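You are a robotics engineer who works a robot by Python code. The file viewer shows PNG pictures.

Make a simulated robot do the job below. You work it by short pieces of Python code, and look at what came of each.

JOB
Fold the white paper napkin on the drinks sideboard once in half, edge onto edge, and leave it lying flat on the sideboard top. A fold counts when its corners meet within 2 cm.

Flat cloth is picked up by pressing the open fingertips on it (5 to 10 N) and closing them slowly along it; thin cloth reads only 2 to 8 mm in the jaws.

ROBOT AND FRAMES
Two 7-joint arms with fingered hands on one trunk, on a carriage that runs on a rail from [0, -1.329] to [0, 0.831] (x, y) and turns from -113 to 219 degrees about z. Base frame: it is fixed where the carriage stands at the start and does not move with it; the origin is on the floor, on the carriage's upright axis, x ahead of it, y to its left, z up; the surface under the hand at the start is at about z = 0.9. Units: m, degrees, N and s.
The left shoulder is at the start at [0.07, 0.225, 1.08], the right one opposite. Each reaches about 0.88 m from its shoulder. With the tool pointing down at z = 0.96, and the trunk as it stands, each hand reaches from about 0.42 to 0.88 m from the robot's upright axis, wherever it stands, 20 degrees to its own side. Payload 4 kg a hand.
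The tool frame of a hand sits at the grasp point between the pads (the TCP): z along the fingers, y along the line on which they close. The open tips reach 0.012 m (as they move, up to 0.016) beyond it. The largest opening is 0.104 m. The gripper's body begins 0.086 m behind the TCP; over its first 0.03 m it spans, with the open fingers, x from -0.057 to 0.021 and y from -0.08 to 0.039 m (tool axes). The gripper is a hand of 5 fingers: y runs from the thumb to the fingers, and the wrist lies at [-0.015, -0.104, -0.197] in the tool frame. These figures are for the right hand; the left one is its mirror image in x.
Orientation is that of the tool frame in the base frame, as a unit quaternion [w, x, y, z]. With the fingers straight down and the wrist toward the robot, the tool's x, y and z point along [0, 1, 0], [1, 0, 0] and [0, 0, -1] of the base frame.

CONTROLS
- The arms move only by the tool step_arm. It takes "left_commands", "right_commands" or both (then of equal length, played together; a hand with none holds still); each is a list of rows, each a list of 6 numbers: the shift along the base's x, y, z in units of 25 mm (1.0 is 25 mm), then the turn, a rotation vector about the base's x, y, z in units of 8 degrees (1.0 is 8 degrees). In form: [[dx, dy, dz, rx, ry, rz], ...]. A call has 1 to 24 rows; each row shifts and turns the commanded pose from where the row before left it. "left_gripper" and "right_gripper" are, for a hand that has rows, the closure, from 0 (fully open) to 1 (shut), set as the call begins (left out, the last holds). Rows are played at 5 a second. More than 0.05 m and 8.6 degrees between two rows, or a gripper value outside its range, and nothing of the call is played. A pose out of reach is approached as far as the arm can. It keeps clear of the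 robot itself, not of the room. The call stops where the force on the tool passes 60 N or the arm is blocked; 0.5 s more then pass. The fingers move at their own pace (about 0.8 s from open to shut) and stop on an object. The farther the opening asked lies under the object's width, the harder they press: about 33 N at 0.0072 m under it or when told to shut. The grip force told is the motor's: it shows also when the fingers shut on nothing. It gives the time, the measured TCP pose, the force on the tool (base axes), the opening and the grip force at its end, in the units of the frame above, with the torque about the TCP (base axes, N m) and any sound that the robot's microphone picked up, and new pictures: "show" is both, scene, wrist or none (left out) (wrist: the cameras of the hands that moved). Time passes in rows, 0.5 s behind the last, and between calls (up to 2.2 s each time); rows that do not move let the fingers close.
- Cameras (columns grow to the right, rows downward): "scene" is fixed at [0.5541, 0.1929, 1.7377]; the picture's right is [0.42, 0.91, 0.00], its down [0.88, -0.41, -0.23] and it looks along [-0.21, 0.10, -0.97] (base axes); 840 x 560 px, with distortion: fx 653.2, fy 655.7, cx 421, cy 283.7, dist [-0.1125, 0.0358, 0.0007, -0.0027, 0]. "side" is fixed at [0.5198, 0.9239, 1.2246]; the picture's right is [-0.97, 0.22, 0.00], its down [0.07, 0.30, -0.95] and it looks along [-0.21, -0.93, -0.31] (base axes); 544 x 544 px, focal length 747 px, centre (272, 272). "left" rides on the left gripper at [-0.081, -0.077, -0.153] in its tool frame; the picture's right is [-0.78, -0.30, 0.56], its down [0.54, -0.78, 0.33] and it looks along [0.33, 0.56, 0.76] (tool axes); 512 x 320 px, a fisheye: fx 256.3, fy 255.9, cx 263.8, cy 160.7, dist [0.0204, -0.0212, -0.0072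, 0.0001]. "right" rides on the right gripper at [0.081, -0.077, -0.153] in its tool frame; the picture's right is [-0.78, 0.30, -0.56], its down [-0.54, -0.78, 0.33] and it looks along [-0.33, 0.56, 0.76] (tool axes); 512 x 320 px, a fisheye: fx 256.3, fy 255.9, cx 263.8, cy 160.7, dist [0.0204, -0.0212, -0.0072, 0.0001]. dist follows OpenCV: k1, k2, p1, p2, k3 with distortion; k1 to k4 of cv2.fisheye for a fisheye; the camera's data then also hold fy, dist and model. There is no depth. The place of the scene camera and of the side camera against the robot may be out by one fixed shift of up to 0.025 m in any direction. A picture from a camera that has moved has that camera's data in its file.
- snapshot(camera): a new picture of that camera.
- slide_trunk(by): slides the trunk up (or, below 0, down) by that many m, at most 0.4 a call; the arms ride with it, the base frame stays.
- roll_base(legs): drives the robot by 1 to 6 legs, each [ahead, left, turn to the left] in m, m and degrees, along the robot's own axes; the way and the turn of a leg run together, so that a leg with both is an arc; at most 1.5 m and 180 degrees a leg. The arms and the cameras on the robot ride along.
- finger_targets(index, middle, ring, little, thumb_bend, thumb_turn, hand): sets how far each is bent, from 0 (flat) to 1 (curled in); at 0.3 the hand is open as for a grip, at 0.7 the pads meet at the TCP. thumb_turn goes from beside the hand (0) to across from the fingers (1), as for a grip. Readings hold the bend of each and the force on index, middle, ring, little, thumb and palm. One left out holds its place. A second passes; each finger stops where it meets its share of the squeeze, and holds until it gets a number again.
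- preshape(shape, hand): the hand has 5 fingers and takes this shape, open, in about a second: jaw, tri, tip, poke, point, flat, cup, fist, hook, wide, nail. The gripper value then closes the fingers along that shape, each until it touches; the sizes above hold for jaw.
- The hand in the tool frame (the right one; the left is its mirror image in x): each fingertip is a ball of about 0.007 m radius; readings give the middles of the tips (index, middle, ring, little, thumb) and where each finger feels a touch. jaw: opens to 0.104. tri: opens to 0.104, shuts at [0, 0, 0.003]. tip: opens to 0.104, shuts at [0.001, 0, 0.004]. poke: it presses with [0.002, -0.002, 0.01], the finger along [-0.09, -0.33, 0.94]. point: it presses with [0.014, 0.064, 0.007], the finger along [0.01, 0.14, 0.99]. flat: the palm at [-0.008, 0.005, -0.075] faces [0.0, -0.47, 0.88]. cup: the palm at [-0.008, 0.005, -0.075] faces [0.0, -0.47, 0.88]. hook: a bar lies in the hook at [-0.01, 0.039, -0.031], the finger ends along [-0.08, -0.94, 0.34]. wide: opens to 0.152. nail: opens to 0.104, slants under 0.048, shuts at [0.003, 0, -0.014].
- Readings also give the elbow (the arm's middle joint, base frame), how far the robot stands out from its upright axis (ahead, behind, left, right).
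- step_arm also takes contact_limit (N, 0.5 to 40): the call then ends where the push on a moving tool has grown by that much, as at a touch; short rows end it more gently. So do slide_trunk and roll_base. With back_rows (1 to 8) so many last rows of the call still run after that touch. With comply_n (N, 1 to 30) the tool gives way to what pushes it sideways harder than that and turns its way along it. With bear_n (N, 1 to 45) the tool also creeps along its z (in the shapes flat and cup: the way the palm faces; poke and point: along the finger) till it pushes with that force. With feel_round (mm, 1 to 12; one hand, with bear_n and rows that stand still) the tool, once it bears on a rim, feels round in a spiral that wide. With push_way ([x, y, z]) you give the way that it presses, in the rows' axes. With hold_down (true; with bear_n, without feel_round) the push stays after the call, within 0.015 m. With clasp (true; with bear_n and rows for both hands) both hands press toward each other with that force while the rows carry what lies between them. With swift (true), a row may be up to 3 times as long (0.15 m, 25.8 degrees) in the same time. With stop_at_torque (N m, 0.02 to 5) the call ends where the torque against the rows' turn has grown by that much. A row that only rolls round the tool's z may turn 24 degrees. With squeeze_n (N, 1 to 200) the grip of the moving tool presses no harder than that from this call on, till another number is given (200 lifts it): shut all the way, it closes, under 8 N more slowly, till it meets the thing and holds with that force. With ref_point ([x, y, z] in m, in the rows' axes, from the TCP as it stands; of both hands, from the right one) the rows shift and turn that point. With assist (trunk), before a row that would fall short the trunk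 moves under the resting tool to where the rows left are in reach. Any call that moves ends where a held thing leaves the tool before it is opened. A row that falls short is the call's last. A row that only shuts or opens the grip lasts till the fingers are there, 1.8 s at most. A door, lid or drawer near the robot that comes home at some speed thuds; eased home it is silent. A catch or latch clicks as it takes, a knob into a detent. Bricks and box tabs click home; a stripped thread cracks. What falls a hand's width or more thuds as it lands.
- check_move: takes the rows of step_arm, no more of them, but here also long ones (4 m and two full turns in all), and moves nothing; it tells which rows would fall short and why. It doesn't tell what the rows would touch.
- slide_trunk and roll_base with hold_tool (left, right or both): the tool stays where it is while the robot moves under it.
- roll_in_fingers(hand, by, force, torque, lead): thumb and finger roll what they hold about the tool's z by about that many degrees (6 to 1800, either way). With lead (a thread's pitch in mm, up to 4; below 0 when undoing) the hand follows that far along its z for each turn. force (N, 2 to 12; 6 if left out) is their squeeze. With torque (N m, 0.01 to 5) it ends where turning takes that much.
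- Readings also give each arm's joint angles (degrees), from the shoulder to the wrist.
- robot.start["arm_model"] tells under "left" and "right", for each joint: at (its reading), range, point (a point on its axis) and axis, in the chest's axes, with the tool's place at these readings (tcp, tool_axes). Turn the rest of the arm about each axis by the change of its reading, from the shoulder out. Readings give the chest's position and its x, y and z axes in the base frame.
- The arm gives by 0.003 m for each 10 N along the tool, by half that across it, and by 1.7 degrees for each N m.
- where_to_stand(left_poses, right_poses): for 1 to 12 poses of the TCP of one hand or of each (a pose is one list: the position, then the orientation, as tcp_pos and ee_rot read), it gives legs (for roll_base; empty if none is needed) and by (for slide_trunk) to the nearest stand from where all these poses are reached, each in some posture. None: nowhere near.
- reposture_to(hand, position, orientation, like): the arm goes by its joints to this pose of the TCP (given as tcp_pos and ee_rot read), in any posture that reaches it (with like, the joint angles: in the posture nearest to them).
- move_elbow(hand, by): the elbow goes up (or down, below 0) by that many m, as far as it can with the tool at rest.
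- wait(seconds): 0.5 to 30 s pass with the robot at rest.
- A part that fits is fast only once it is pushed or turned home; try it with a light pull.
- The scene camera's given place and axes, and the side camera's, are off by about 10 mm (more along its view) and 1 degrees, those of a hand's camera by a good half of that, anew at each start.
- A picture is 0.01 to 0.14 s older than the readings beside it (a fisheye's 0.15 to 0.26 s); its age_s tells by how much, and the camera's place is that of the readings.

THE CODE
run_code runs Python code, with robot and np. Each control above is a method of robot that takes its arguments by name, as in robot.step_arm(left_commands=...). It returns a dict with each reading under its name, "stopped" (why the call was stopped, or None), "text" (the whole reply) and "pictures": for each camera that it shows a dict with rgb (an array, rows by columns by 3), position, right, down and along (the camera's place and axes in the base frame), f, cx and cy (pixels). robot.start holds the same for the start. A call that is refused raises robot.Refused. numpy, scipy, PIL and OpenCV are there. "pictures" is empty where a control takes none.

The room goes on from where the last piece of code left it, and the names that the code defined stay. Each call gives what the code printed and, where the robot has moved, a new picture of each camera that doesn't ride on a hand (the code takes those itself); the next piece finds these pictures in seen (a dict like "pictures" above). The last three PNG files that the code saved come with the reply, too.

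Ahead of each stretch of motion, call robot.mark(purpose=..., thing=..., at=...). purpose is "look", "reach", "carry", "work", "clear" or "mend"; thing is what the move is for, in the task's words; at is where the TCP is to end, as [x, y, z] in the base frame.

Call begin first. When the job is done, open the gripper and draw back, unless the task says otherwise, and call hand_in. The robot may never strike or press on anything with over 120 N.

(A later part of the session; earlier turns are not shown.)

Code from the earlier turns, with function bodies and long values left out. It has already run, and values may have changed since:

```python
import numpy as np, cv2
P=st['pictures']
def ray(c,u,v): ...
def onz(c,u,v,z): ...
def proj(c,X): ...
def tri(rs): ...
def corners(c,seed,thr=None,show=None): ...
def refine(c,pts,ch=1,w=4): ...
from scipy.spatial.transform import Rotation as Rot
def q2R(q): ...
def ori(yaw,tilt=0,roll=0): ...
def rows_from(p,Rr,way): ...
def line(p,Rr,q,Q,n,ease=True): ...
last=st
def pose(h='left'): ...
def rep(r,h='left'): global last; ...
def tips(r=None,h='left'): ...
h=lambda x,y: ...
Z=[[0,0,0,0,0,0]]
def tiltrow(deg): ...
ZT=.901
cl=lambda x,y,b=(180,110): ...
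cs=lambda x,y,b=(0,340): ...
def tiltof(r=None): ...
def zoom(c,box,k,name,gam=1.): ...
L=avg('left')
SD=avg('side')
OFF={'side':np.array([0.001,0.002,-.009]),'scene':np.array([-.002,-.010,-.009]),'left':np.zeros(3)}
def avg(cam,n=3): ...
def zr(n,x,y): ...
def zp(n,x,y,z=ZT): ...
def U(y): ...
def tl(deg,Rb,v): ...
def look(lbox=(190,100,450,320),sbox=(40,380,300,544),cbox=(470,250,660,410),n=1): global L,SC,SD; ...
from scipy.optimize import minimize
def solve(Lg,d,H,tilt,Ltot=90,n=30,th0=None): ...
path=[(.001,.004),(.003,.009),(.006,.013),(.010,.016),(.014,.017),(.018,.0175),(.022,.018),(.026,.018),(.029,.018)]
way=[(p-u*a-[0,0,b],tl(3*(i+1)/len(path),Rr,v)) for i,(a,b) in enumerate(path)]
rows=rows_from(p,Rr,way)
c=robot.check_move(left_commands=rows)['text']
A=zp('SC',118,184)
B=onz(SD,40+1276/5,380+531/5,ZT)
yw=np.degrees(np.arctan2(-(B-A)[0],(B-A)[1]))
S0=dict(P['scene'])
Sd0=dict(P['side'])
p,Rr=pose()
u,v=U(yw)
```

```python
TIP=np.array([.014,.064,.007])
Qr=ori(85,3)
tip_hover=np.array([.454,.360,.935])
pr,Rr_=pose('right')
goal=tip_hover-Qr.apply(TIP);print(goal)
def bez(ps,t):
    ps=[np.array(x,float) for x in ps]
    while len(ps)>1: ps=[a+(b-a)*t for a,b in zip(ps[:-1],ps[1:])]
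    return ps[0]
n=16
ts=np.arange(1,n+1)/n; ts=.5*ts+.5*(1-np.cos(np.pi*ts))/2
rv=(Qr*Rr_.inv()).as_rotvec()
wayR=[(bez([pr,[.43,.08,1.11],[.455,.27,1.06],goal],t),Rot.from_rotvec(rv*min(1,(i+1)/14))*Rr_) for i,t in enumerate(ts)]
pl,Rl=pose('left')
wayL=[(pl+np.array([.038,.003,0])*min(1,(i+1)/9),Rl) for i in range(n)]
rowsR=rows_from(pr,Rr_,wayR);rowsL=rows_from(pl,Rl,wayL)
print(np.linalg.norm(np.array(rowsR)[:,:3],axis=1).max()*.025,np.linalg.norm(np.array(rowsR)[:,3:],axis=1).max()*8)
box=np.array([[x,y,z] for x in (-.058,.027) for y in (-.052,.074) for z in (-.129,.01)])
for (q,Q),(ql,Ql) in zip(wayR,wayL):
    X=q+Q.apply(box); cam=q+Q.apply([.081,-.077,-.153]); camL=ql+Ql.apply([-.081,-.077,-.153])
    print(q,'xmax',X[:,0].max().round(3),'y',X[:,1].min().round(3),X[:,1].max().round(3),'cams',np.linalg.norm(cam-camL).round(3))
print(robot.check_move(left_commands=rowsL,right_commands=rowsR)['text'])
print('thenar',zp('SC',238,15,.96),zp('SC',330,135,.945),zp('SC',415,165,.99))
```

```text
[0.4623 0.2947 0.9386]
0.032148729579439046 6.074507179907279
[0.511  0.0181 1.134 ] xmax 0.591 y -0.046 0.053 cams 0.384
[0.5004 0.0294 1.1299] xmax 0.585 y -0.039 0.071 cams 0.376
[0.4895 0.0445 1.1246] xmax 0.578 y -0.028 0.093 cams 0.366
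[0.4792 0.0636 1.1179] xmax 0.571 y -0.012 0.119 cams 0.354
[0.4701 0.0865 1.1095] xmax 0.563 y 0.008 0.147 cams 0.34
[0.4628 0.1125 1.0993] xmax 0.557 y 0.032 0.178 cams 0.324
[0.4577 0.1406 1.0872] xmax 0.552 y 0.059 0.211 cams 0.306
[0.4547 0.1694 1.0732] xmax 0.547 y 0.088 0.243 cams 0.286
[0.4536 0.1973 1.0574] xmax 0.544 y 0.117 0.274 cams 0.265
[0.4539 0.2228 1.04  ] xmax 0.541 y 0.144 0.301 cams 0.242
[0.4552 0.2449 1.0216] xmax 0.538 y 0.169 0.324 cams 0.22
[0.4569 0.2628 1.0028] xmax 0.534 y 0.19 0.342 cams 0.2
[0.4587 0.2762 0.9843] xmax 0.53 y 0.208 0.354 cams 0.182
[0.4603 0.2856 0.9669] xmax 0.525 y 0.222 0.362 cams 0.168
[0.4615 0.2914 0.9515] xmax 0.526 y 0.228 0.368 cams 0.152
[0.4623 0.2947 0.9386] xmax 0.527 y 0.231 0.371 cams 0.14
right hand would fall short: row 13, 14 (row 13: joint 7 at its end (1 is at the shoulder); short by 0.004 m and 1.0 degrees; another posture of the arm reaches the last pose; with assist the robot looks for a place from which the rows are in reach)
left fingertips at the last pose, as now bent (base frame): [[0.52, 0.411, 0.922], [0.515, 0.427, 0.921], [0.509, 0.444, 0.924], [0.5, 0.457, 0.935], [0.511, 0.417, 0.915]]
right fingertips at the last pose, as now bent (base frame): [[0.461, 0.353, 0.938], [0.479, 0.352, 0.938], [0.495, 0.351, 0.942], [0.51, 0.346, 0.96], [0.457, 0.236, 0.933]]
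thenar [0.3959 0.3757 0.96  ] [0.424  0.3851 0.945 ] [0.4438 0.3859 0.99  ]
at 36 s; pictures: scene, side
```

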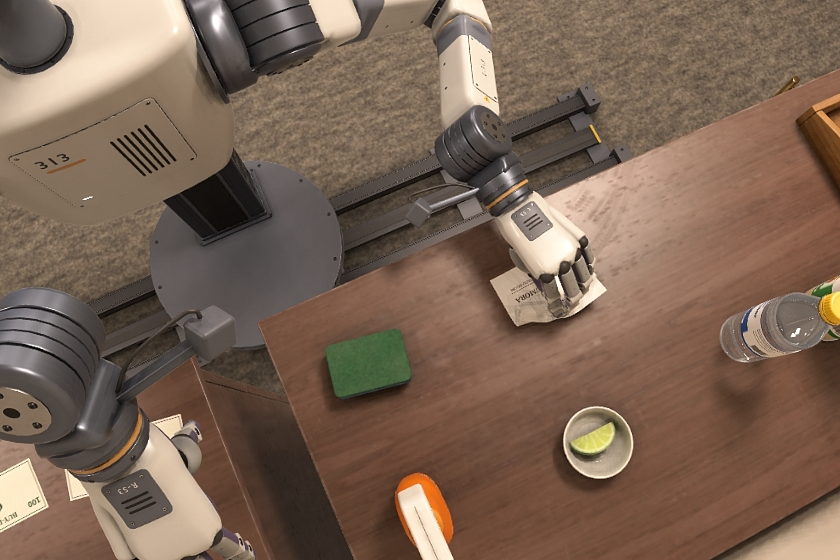

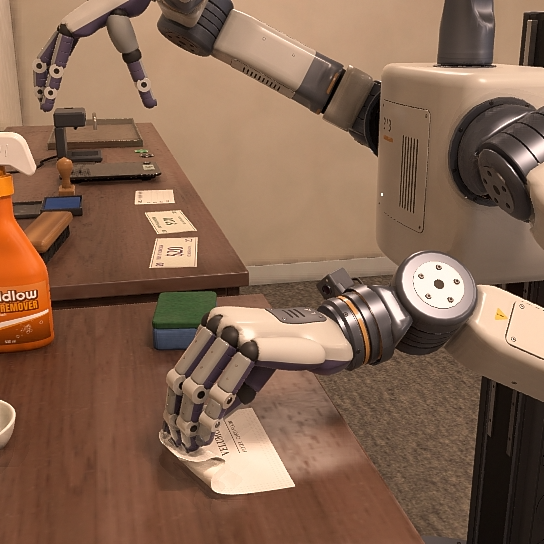

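```python
Qr=ori(70,3)
tip_hover=np.array([.452,.358,.93])
goal=tip_hover-Qr.apply(TIP);print(goal)
rv=(Qr*Rr_.inv()).as_rotvec()
wayR=[(bez([pr,[.40,.05,1.12],[.43,.27,1.06],goal],t),Rot.from_rotvec(rv*min(1,(i+1)/14))*Rr_) for i,t in enumerate(ts)]
rowsR=rows_from(pr,Rr_,wayR)
for (q,Q),(ql,Ql) in zip(wayR,wayL):
    X=q+Q.apply(box); cam=q+Q.apply([.081,-.077,-.153]); camL=ql+Ql.apply([-.081,-.077,-.153])
    print(q,'xmax',X[:,0].max().round(3),'y',X[:,1].min().round(3),X[:,1].max().round(3),'cams',np.linalg.norm(cam-camL).round(3))
c=robot.check_move(left_commands=rowsL,right_commands=rowsR)['text'];print(c)
if 'short' not in c:
    robot.mark(purpose="reach",thing="near corner of the white paper napkin, to hold its lower half down",at=[float(x) for x in goal])
    r=robot.preshape(shape='point',hand='right')
    r=robot.step_arm(left_commands=rowsL,right_commands=rowsR); rep(r); rep(r,'right'); print(tips(h='right'))
    look(sbox=(80,360,320,520))
```

```text
[0.4432 0.2928 0.9336]
[0.5079 0.0151 1.135 ] xmax 0.587 y -0.048 0.048 cams 0.385
[0.4938 0.0232 1.132 ] xmax 0.577 y -0.044 0.063 cams 0.378
[0.4792 0.0354 1.1276] xmax 0.566 y -0.035 0.081 cams 0.369
[0.4652 0.0521 1.1216] xmax 0.555 y -0.022 0.103 cams 0.359
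[0.4528 0.0735 1.1137] xmax 0.545 y -0.003 0.129 cams 0.345
[0.4429 0.0991 1.1036] xmax 0.536 y 0.02 0.16 cams 0.329
[0.4359 0.1277 1.0911] xmax 0.53 y 0.048 0.192 cams 0.31
[0.4317 0.1579 1.0763] xmax 0.526 y 0.077 0.226 cams 0.288
[0.4301 0.1877 1.0595] xmax 0.524 y 0.106 0.259 cams 0.266
[0.4304 0.2154 1.0409] xmax 0.523 y 0.134 0.29 cams 0.242
[0.4322 0.2394 1.0212] xmax 0.522 y 0.159 0.316 cams 0.218
[0.4347 0.2589 1.0011] xmax 0.522 y 0.18 0.337 cams 0.195
[0.4373 0.2735 0.9815] xmax 0.521 y 0.196 0.352 cams 0.174
[0.4397 0.2835 0.9632] xmax 0.52 y 0.209 0.363 cams 0.156
[0.4417 0.2896 0.9471] xmax 0.522 y 0.215 0.369 cams 0.139
[0.4432 0.2928 0.9336] xmax 0.523 y 0.218 0.372 cams 0.126
every row is in reach
left fingertips at the last pose, as now bent (base frame): [[0.52, 0.411, 0.922], [0.515, 0.427, 0.921], [0.509, 0.444, 0.924], [0.5, 0.457, 0.935], [0.511, 0.417, 0.915]]
right fingertips at the last pose, as now bent (base frame): [[0.458, 0.349, 0.934], [0.474, 0.344, 0.933], [0.49, 0.338, 0.937], [0.503, 0.33, 0.956], [0.423, 0.237, 0.928]]
t 41.6 stopped None
  tcp_pos [0.5154, 0.4153, 0.9234]
  ee_rot [0.22, 0.604, 0.709, 0.29]
  contact_force [-0.1, -0.1, 0.1]
  torque [0.02, -0.01, 0.0]
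  gripper_width 0.0
  finger_force 5.9
  bend [0.7, 0.71, 0.72, 0.72, 0.7, 1.0]
  finger forces [0.1, 0.0, 0.0, 0.0, 0.1, 0.1]
  fingertips [[-0.0059, 0.003, 0.0033], [0.0098, 0.0, 0.0036], [0.0283, -0.001, 0.0003], [0.0436, 0.0024, -0.0119], [0.0006, -0.0075, 0.0043]]
  joint angles [-19.4, 55.1, 21.1, 133.2, 10.9, -47.2, 47.2]
t 41.6 stopped None
  tcp_pos [0.4424, 0.2921, 0.9336]
  ee_rot [0.006, 0.172, 0.985, 0.025]
  contact_force [-0.6, -0.6, 0.4]
  torque [0.02, 0.0, -0.01]
  gripper_width 0.0961
  finger_force 0.0
  bend [0.29, 1.0, 1.0, 1.0, 0.98, 0.87]
  finger forces [0.1, 0.0, 0.0, 0.0, 0.0, 0.0]
  fingertips [[0.013, 0.0624, 0.0007], [-0.0099, -0.0069, -0.0583], [-0.0249, -0.0097, -0.0631], [-0.037, -0.01, -0.0684], [0.0182, 0.0312, -0.0261]]
  joint angles [97.1, -11.2, -89.7, 78.6, -98.7, 53.2, -155.1]
[[0.4513 0.3552 0.9361]
 [0.4482 0.2795 0.9915]
 [0.4613 0.2716 0.9962]
 [0.4724 0.2669 1.0015]
 [0.4353 0.3264 0.9612]]
at 42 s; pictures: scene, side, a.png, b.png, c.png
```

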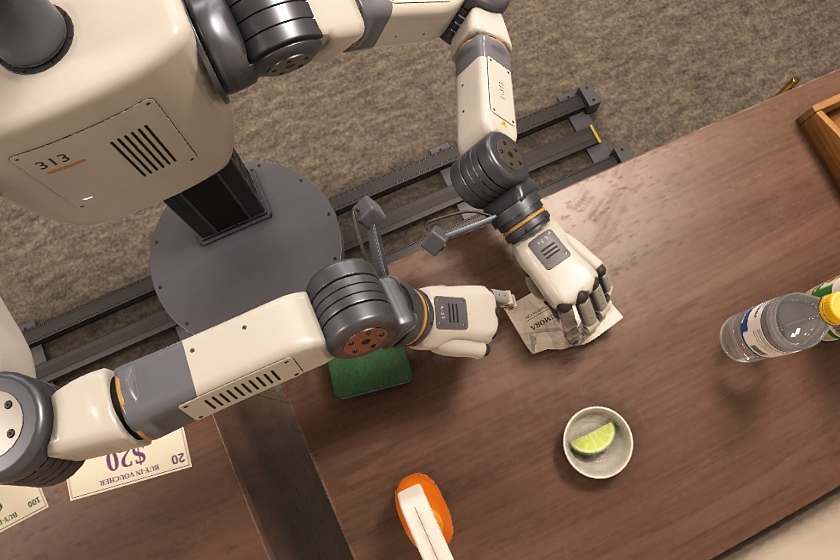

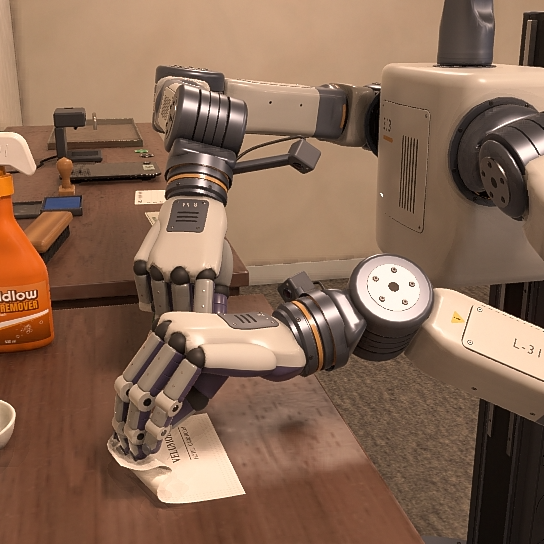

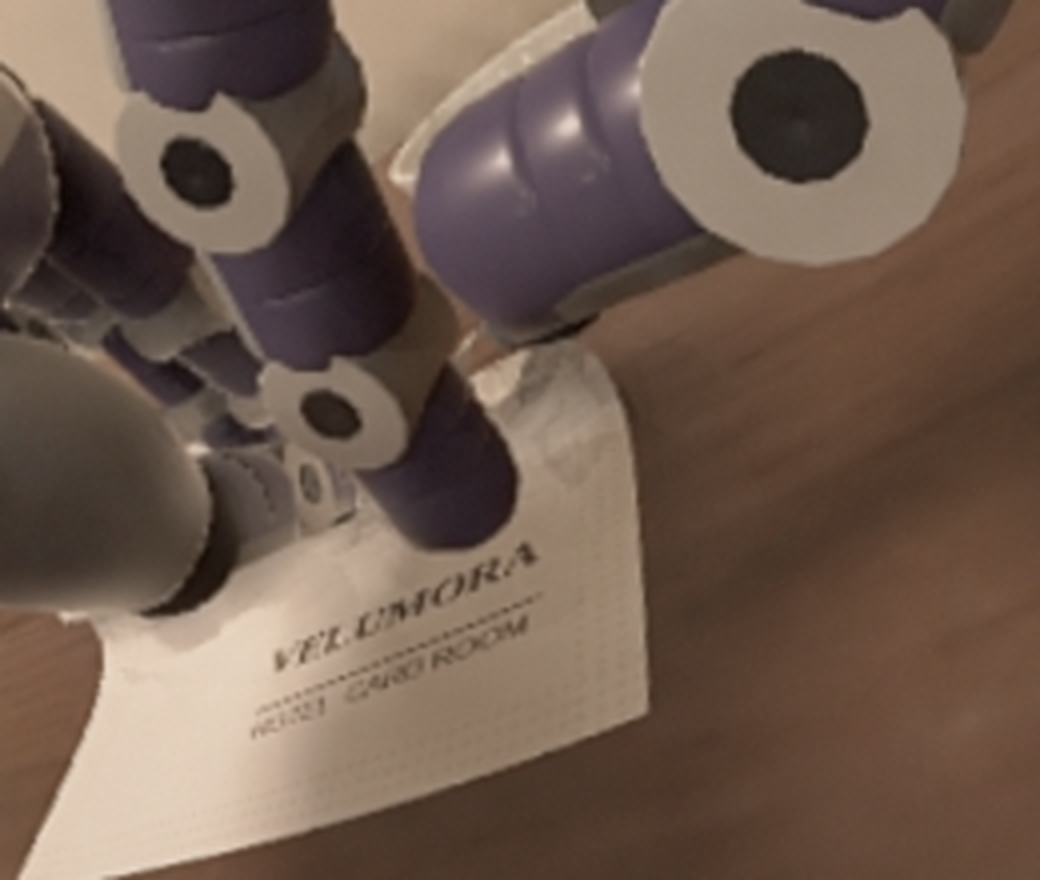

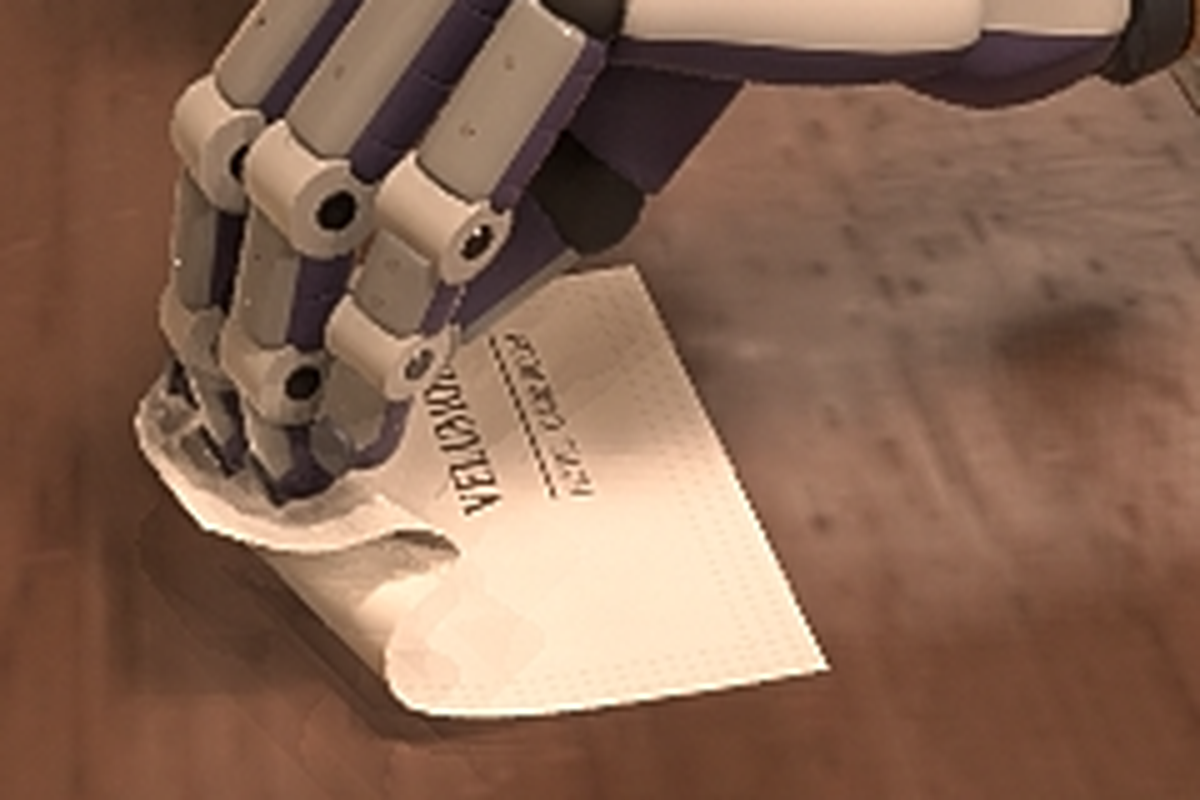

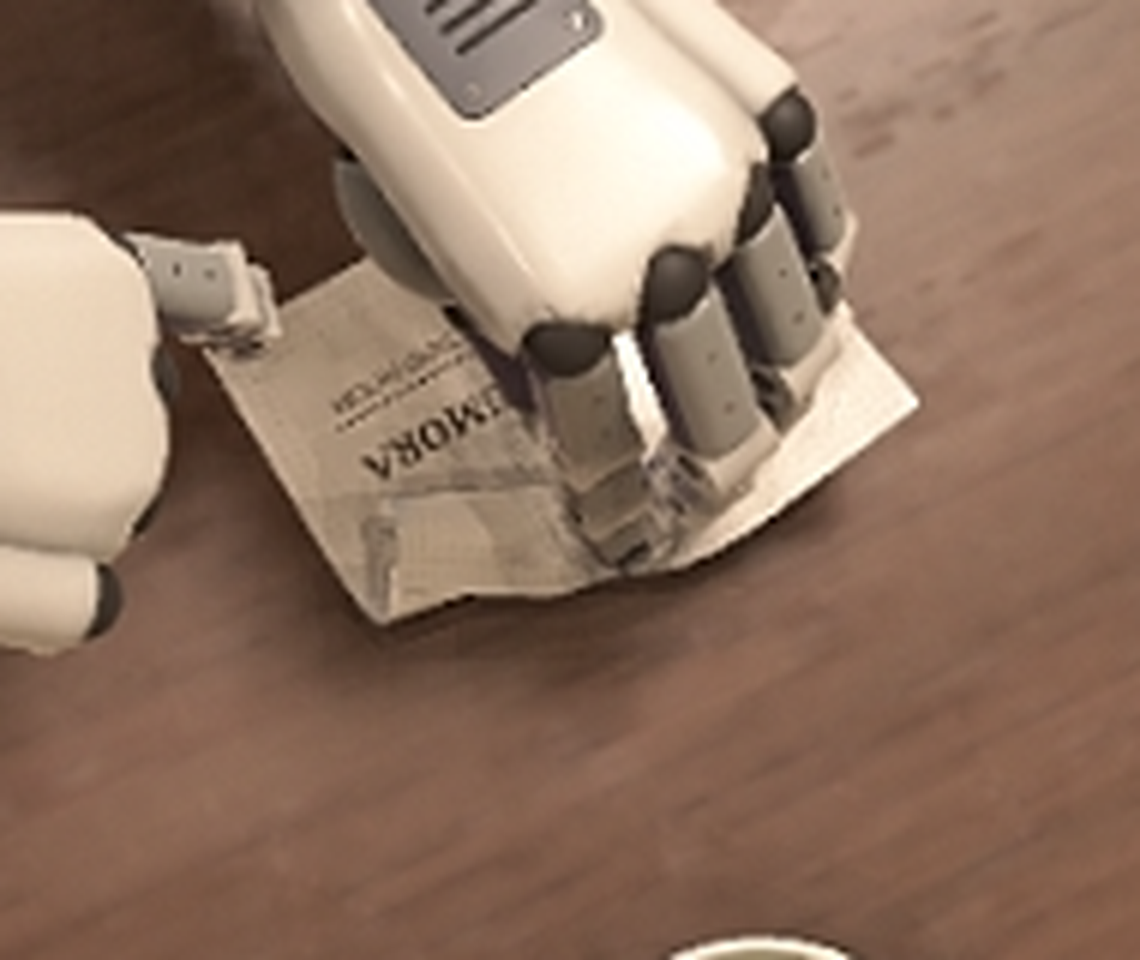

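```python
A=zp('L',650,714);B=zp('SD',829,668);print(A,B,zp('SD',635,265),zp('SC',203,346))
pr,Rr_=pose('right')
tip=tips(h='right')[0]
want=np.array([A[0]+.009,A[1]+.011,.9085]); d=want-tip; print(want,d)
robot.mark(purpose="work",thing="hold the white paper napkin's lower half down at its near corner",at=[float(x) for x in pr+d])
way=line(pr,Rr_,pr+d+[0,0,.008],Rr_,4,False)+line(pr+d+[0,0,.008],Rr_,pr+d-[0,0,.006],Rr_,7,False)
r=robot.step_arm(right_commands=rows_from(pr,Rr_,way),contact_limit=3); rep(r,'right')
r=robot.step_arm(right_commands=Z*3,bear_n=4,hold_down=True); rep(r,'right'); print(tips(h='right')[0],r.get('right_touch'))
look(sbox=(80,360,320,520))
```

```text
[0.4468 0.3527 0.901 ] [0.4371 0.4751 0.901 ] [0.4473 0.3519 0.901 ] [0.4468 0.3501 0.901 ]
[0.4558 0.3637 0.9085] [ 0.0045  0.0085 -0.0276]
t 44.6 stopped stopped in row 11 (right hand): the force on the tool changed by as much as was asked; the commanded pose now lies on the row's line, as far along as the tool got
  tcp_pos [0.4476, 0.3008, 0.9035]
  ee_rot [0.006, 0.173, 0.984, 0.029]
  contact_force [0.3, -0.2, 0.8]
  torque [0.05, 0.01, 0.0]
  gripper_width 0.0
  finger_force 0.0
  bend [0.28, 1.0, 1.0, 1.0, 0.98, 0.87]
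  finger forces [0.0, 0.1, 0.0, 0.0, 0.1, 0.0]
  fingertips [[0.0153, 0.0631, 0.0003], [-0.0099, -0.0069, -0.0583], [-0.0249, -0.0097, -0.0631], [-0.037, -0.01, -0.0684], [0.0182, 0.0312, -0.0261]]
  joint angles [94.3, -12.5, -92.1, 76.7, -101.0, 50.4, -155.2]
t 45.7 stopped None
  tcp_pos [0.4487, 0.3006, 0.9028]
  ee_rot [0.006, 0.173, 0.985, 0.029]
  contact_force [-0.7, -0.5, 2.7]
  torque [0.13, 0.02, 0.04]
  gripper_width 0.096
  finger_force 0.1
  bend [0.29, 1.0, 1.0, 1.0, 0.98, 0.87]
  finger forces [0.2, 0.0, 0.0, 0.0, 0.1, 0.0]
  fingertips [[0.014, 0.063, -0.0008], [-0.0099, -0.0069, -0.0583], [-0.0249, -0.0097, -0.0631], [-0.037, -0.01, -0.0684], [0.0182, 0.0312, -0.0261]]
  joint angles [94.2, -12.4, -92.3, 76.8, -101.2, 50.2, -155.1]
[0.4569 0.3645 0.9073] None
at 46 s; pictures: scene, side, a.png, b.png, c.png
```

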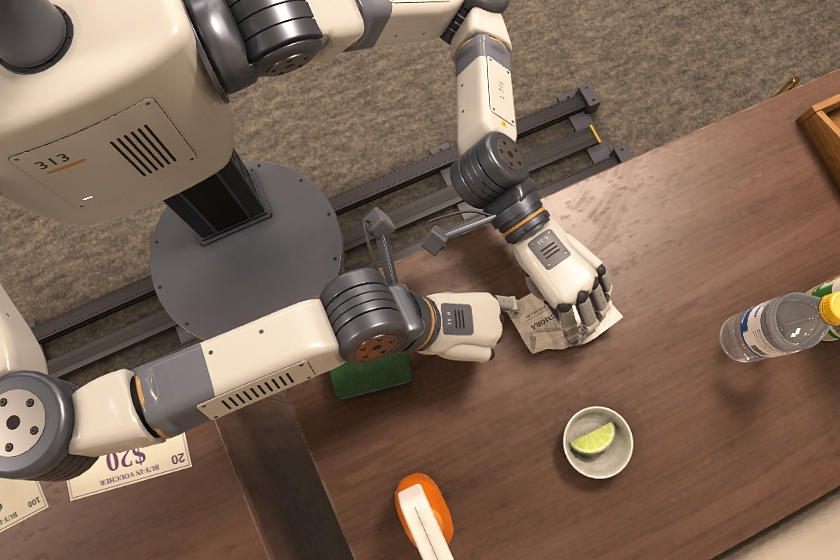

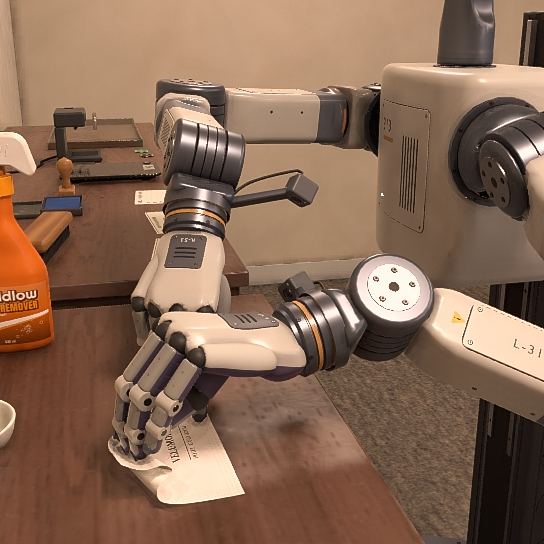

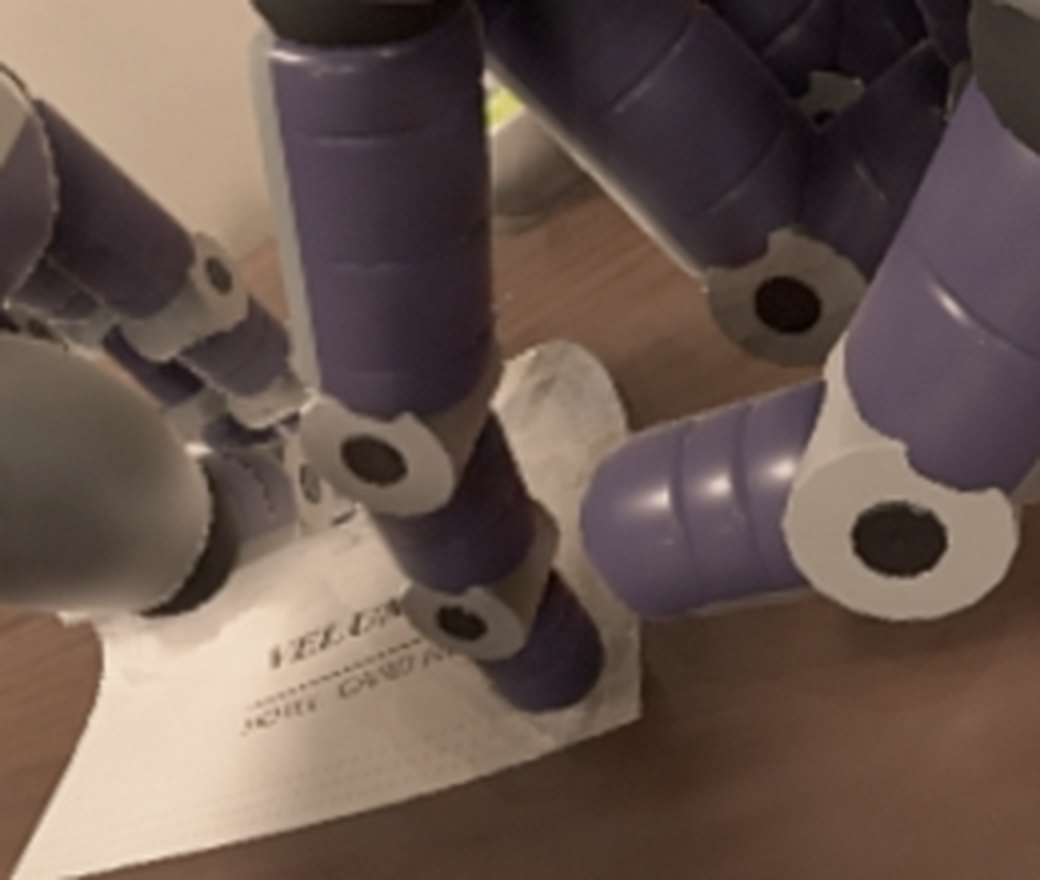

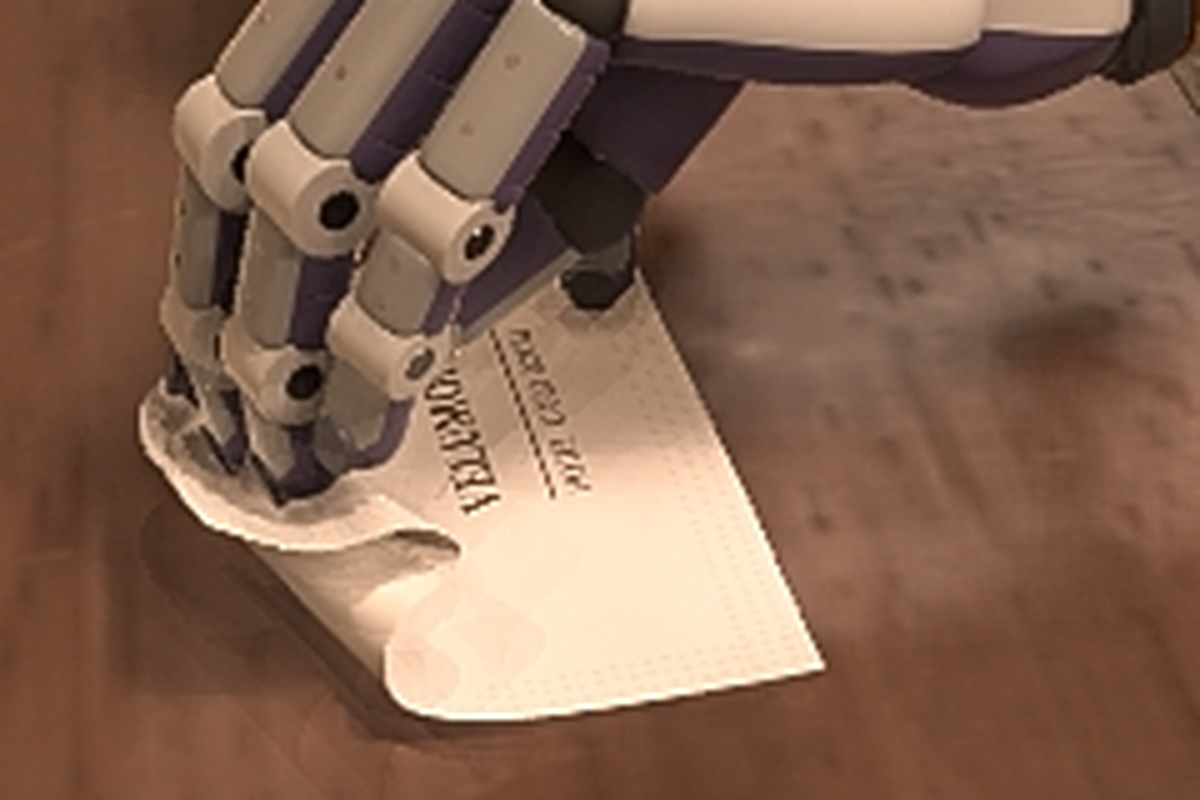

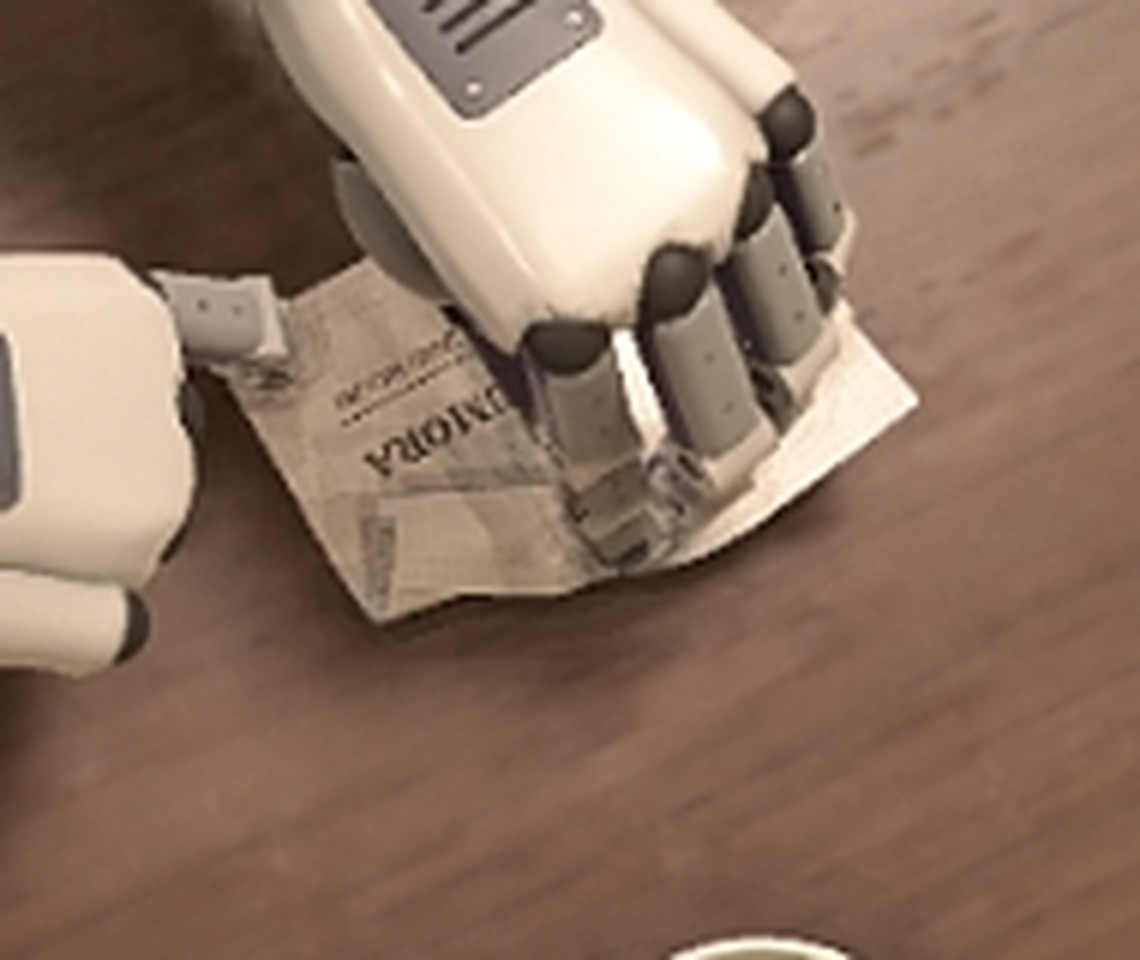

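```python
u,v=U(4.5)
p,Rr=pose()
way=[(p-u*.024*t+[0,0,.002*min(1,2*t)],Rr) for t in np.arange(1,7)/6]
robot.mark(purpose="work",thing="fold the white paper napkin: lay its far edge onto the near edge",at=[float(x) for x in way[-1][0]])
r=robot.step_arm(left_commands=rows_from(p,Rr,way),contact_limit=6); rep(r); print(r['right_contact_force'],r['right_tcp_pos'])
look(sbox=(80,360,320,520))
```

```text
t 47.4 stopped None
  tcp_pos [0.4887, 0.4141, 0.9271]
  ee_rot [0.22, 0.603, 0.71, 0.29]
  contact_force [0.7, 0.1, 1.2]
  torque [0.0, -0.01, -0.01]
  gripper_width 0.0
  finger_force 5.9
  bend [0.7, 0.71, 0.72, 0.72, 0.7, 1.0]
  finger forces [0.1, 0.0, 0.0, 0.0, 0.1, 0.1]
  fingertips [[-0.0059, 0.003, 0.0033], [0.0098, 0.0, 0.0036], [0.0283, -0.001, 0.0003], [0.0436, 0.0024, -0.0119], [0.0006, -0.0075, 0.0043]]
  joint angles [-25.4, 52.7, 26.9, 137.0, 12.2, -47.1, 45.5]
[-0.4, -0.5, 4.5] [0.4488, 0.3009, 0.9032]
at 48 s; pictures: scene, side, a.png, b.png, c.png
```

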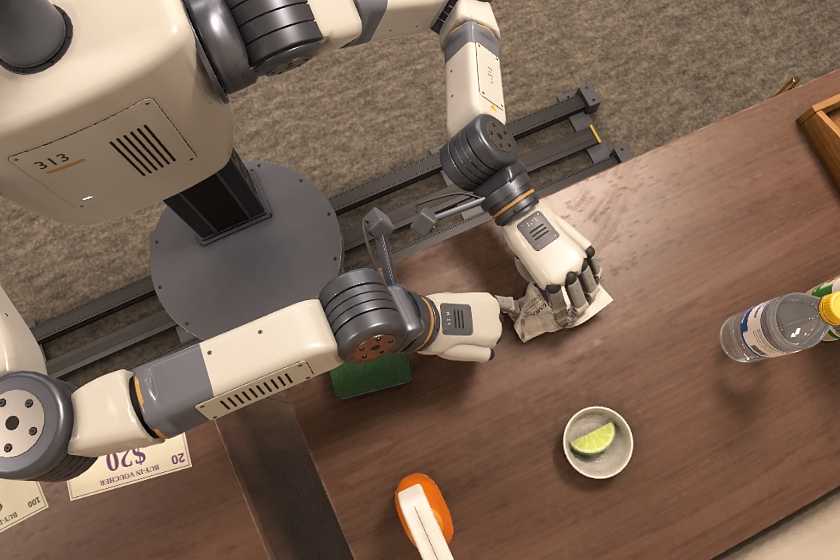

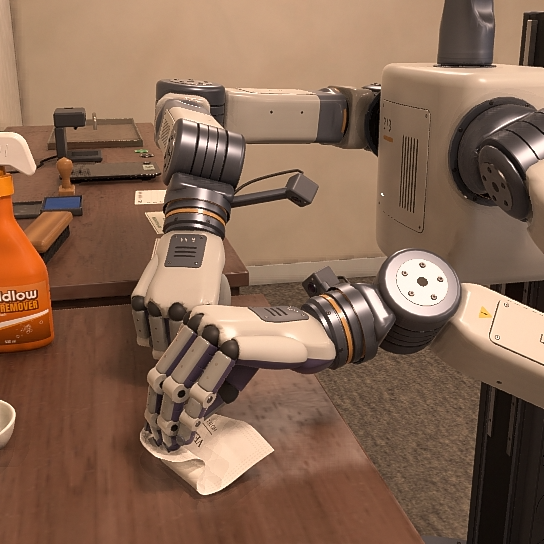

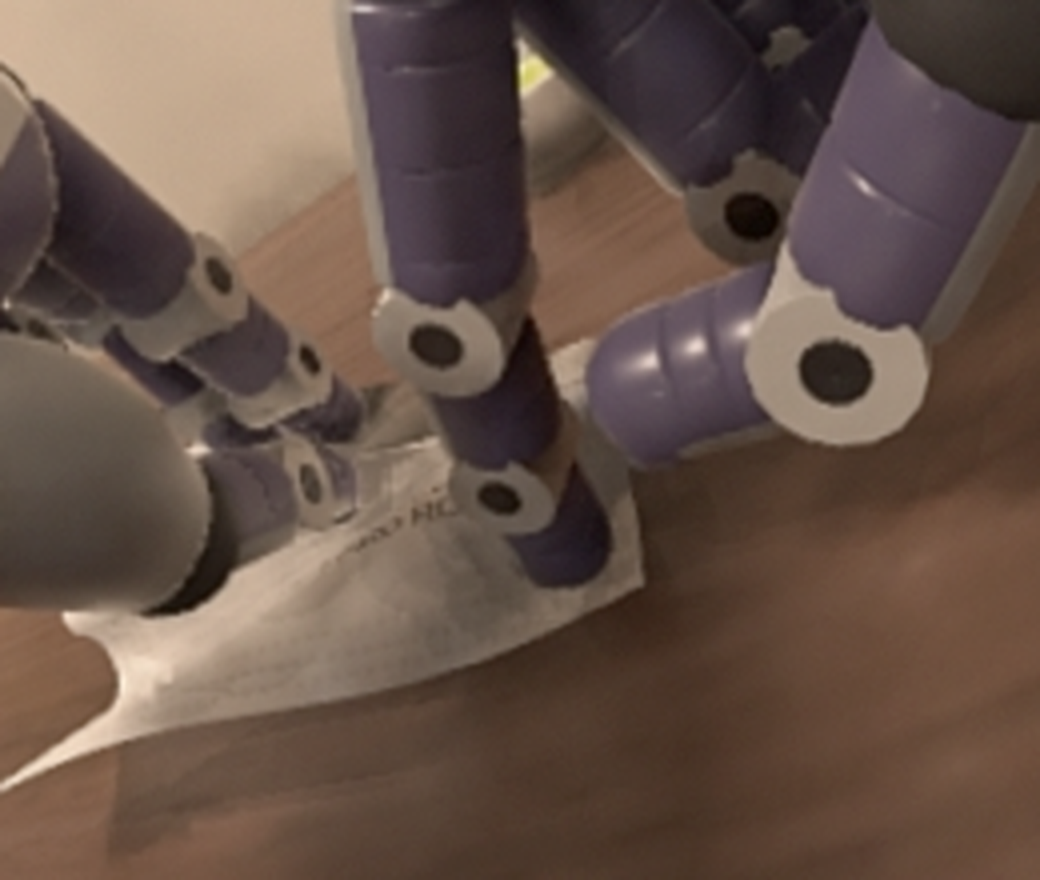

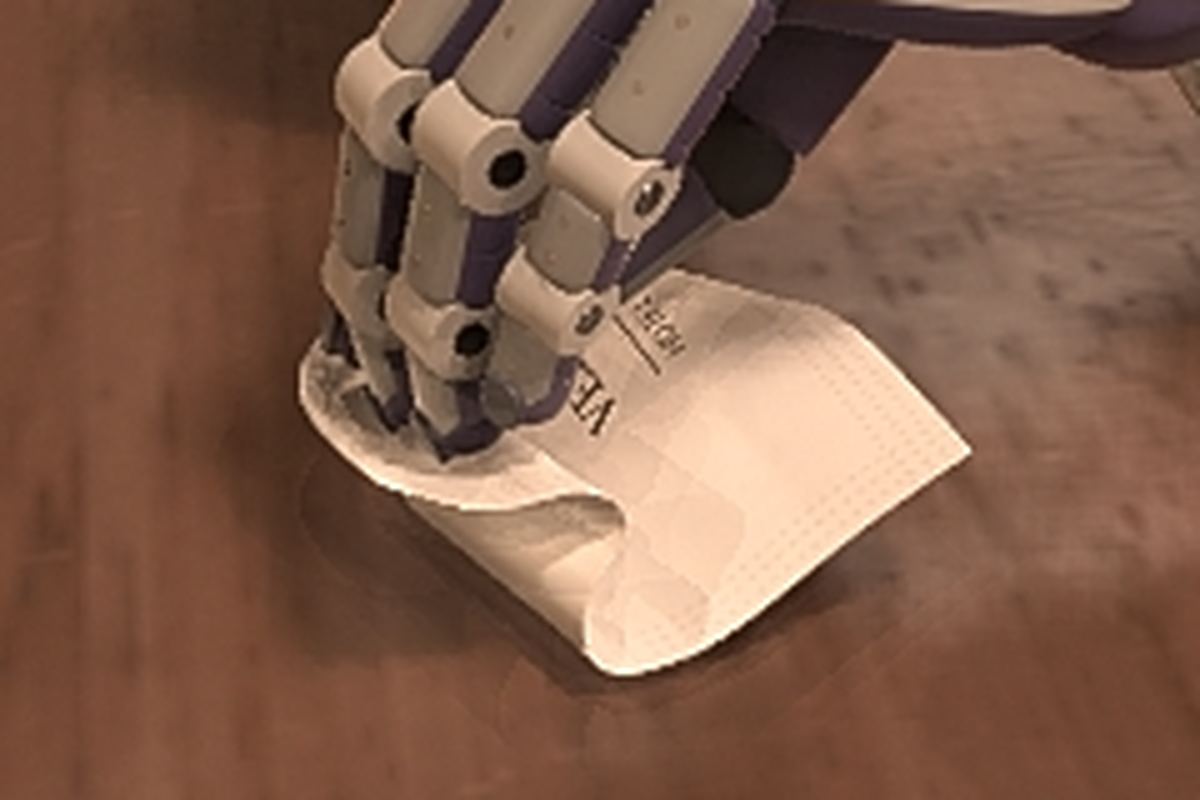

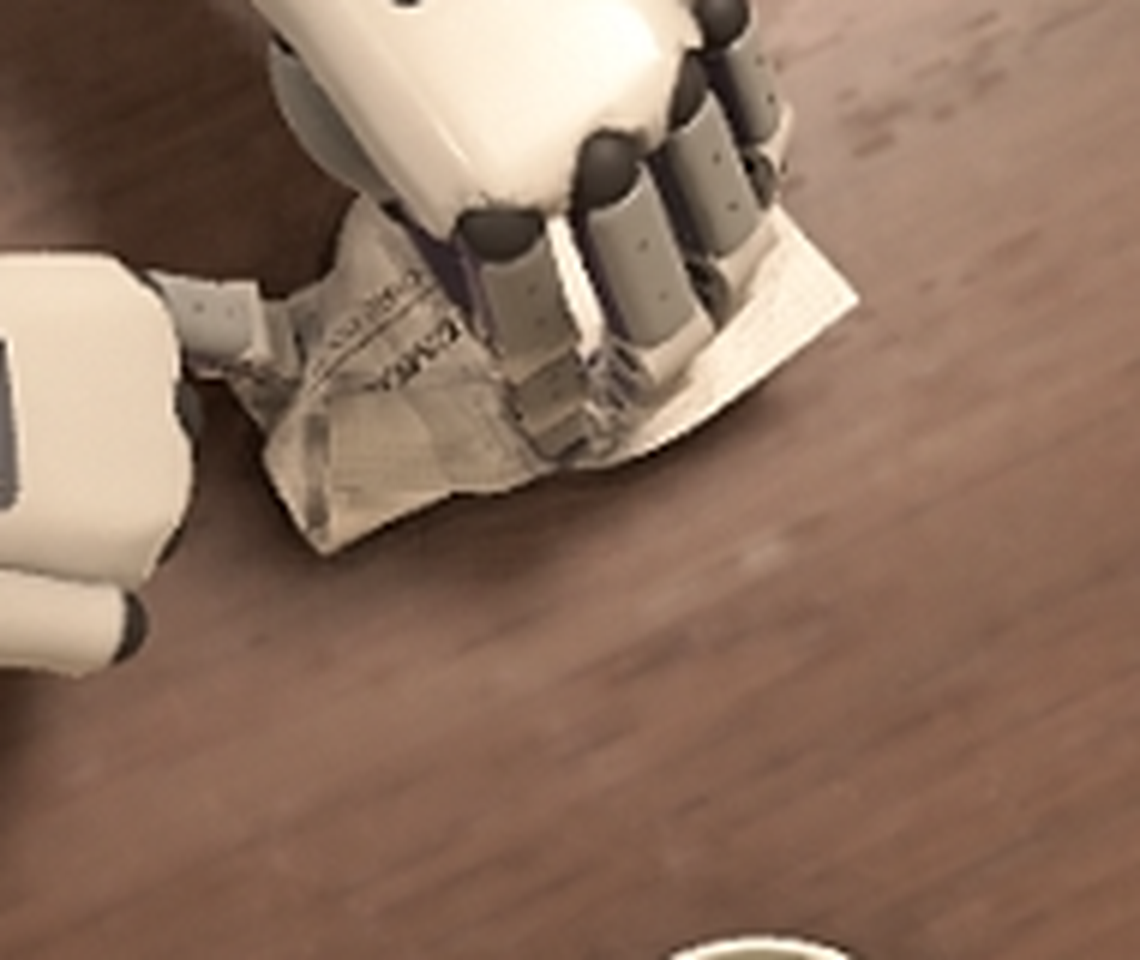

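```python
p,Rr=pose()
tgt=np.array([.508,.4155,.943])
way=[(bez([p,p+u*.018+[0,0,.003],tgt],t),Rr) for t in np.arange(1,6)/5]
robot.mark(purpose="mend",thing="white paper napkin: ease the bulge out of its lower half",at=[float(x) for x in tgt])
r=robot.step_arm(left_commands=rows_from(p,Rr,way)); rep(r); print(r['right_contact_force'],r['right_tcp_pos'])
look(sbox=(80,360,320,520))
```

```text
t 49.1 stopped None
  tcp_pos [0.5097, 0.4156, 0.9421]
  ee_rot [0.22, 0.604, 0.709, 0.29]
  contact_force [-0.4, 0.6, -0.4]
  torque [-0.02, 0.01, 0.03]
  gripper_width 0.0
  finger_force 6.1
  bend [0.7, 0.71, 0.72, 0.72, 0.7, 1.0]
  finger forces [0.0, 0.0, 0.1, 0.0, 0.0, 0.1]
  fingertips [[-0.0059, 0.003, 0.0033], [0.0098, 0.0, 0.0036], [0.0283, -0.001, 0.0003], [0.0436, 0.0024, -0.0119], [0.0006, -0.0075, 0.0043]]
  joint angles [-19.6, 56.7, 24.0, 134.8, 14.2, -49.4, 46.7]
[1.0, -0.4, 3.8] [0.4488, 0.3008, 0.903]
at 49 s; pictures: scene, side, a.png, b.png, c.png
```

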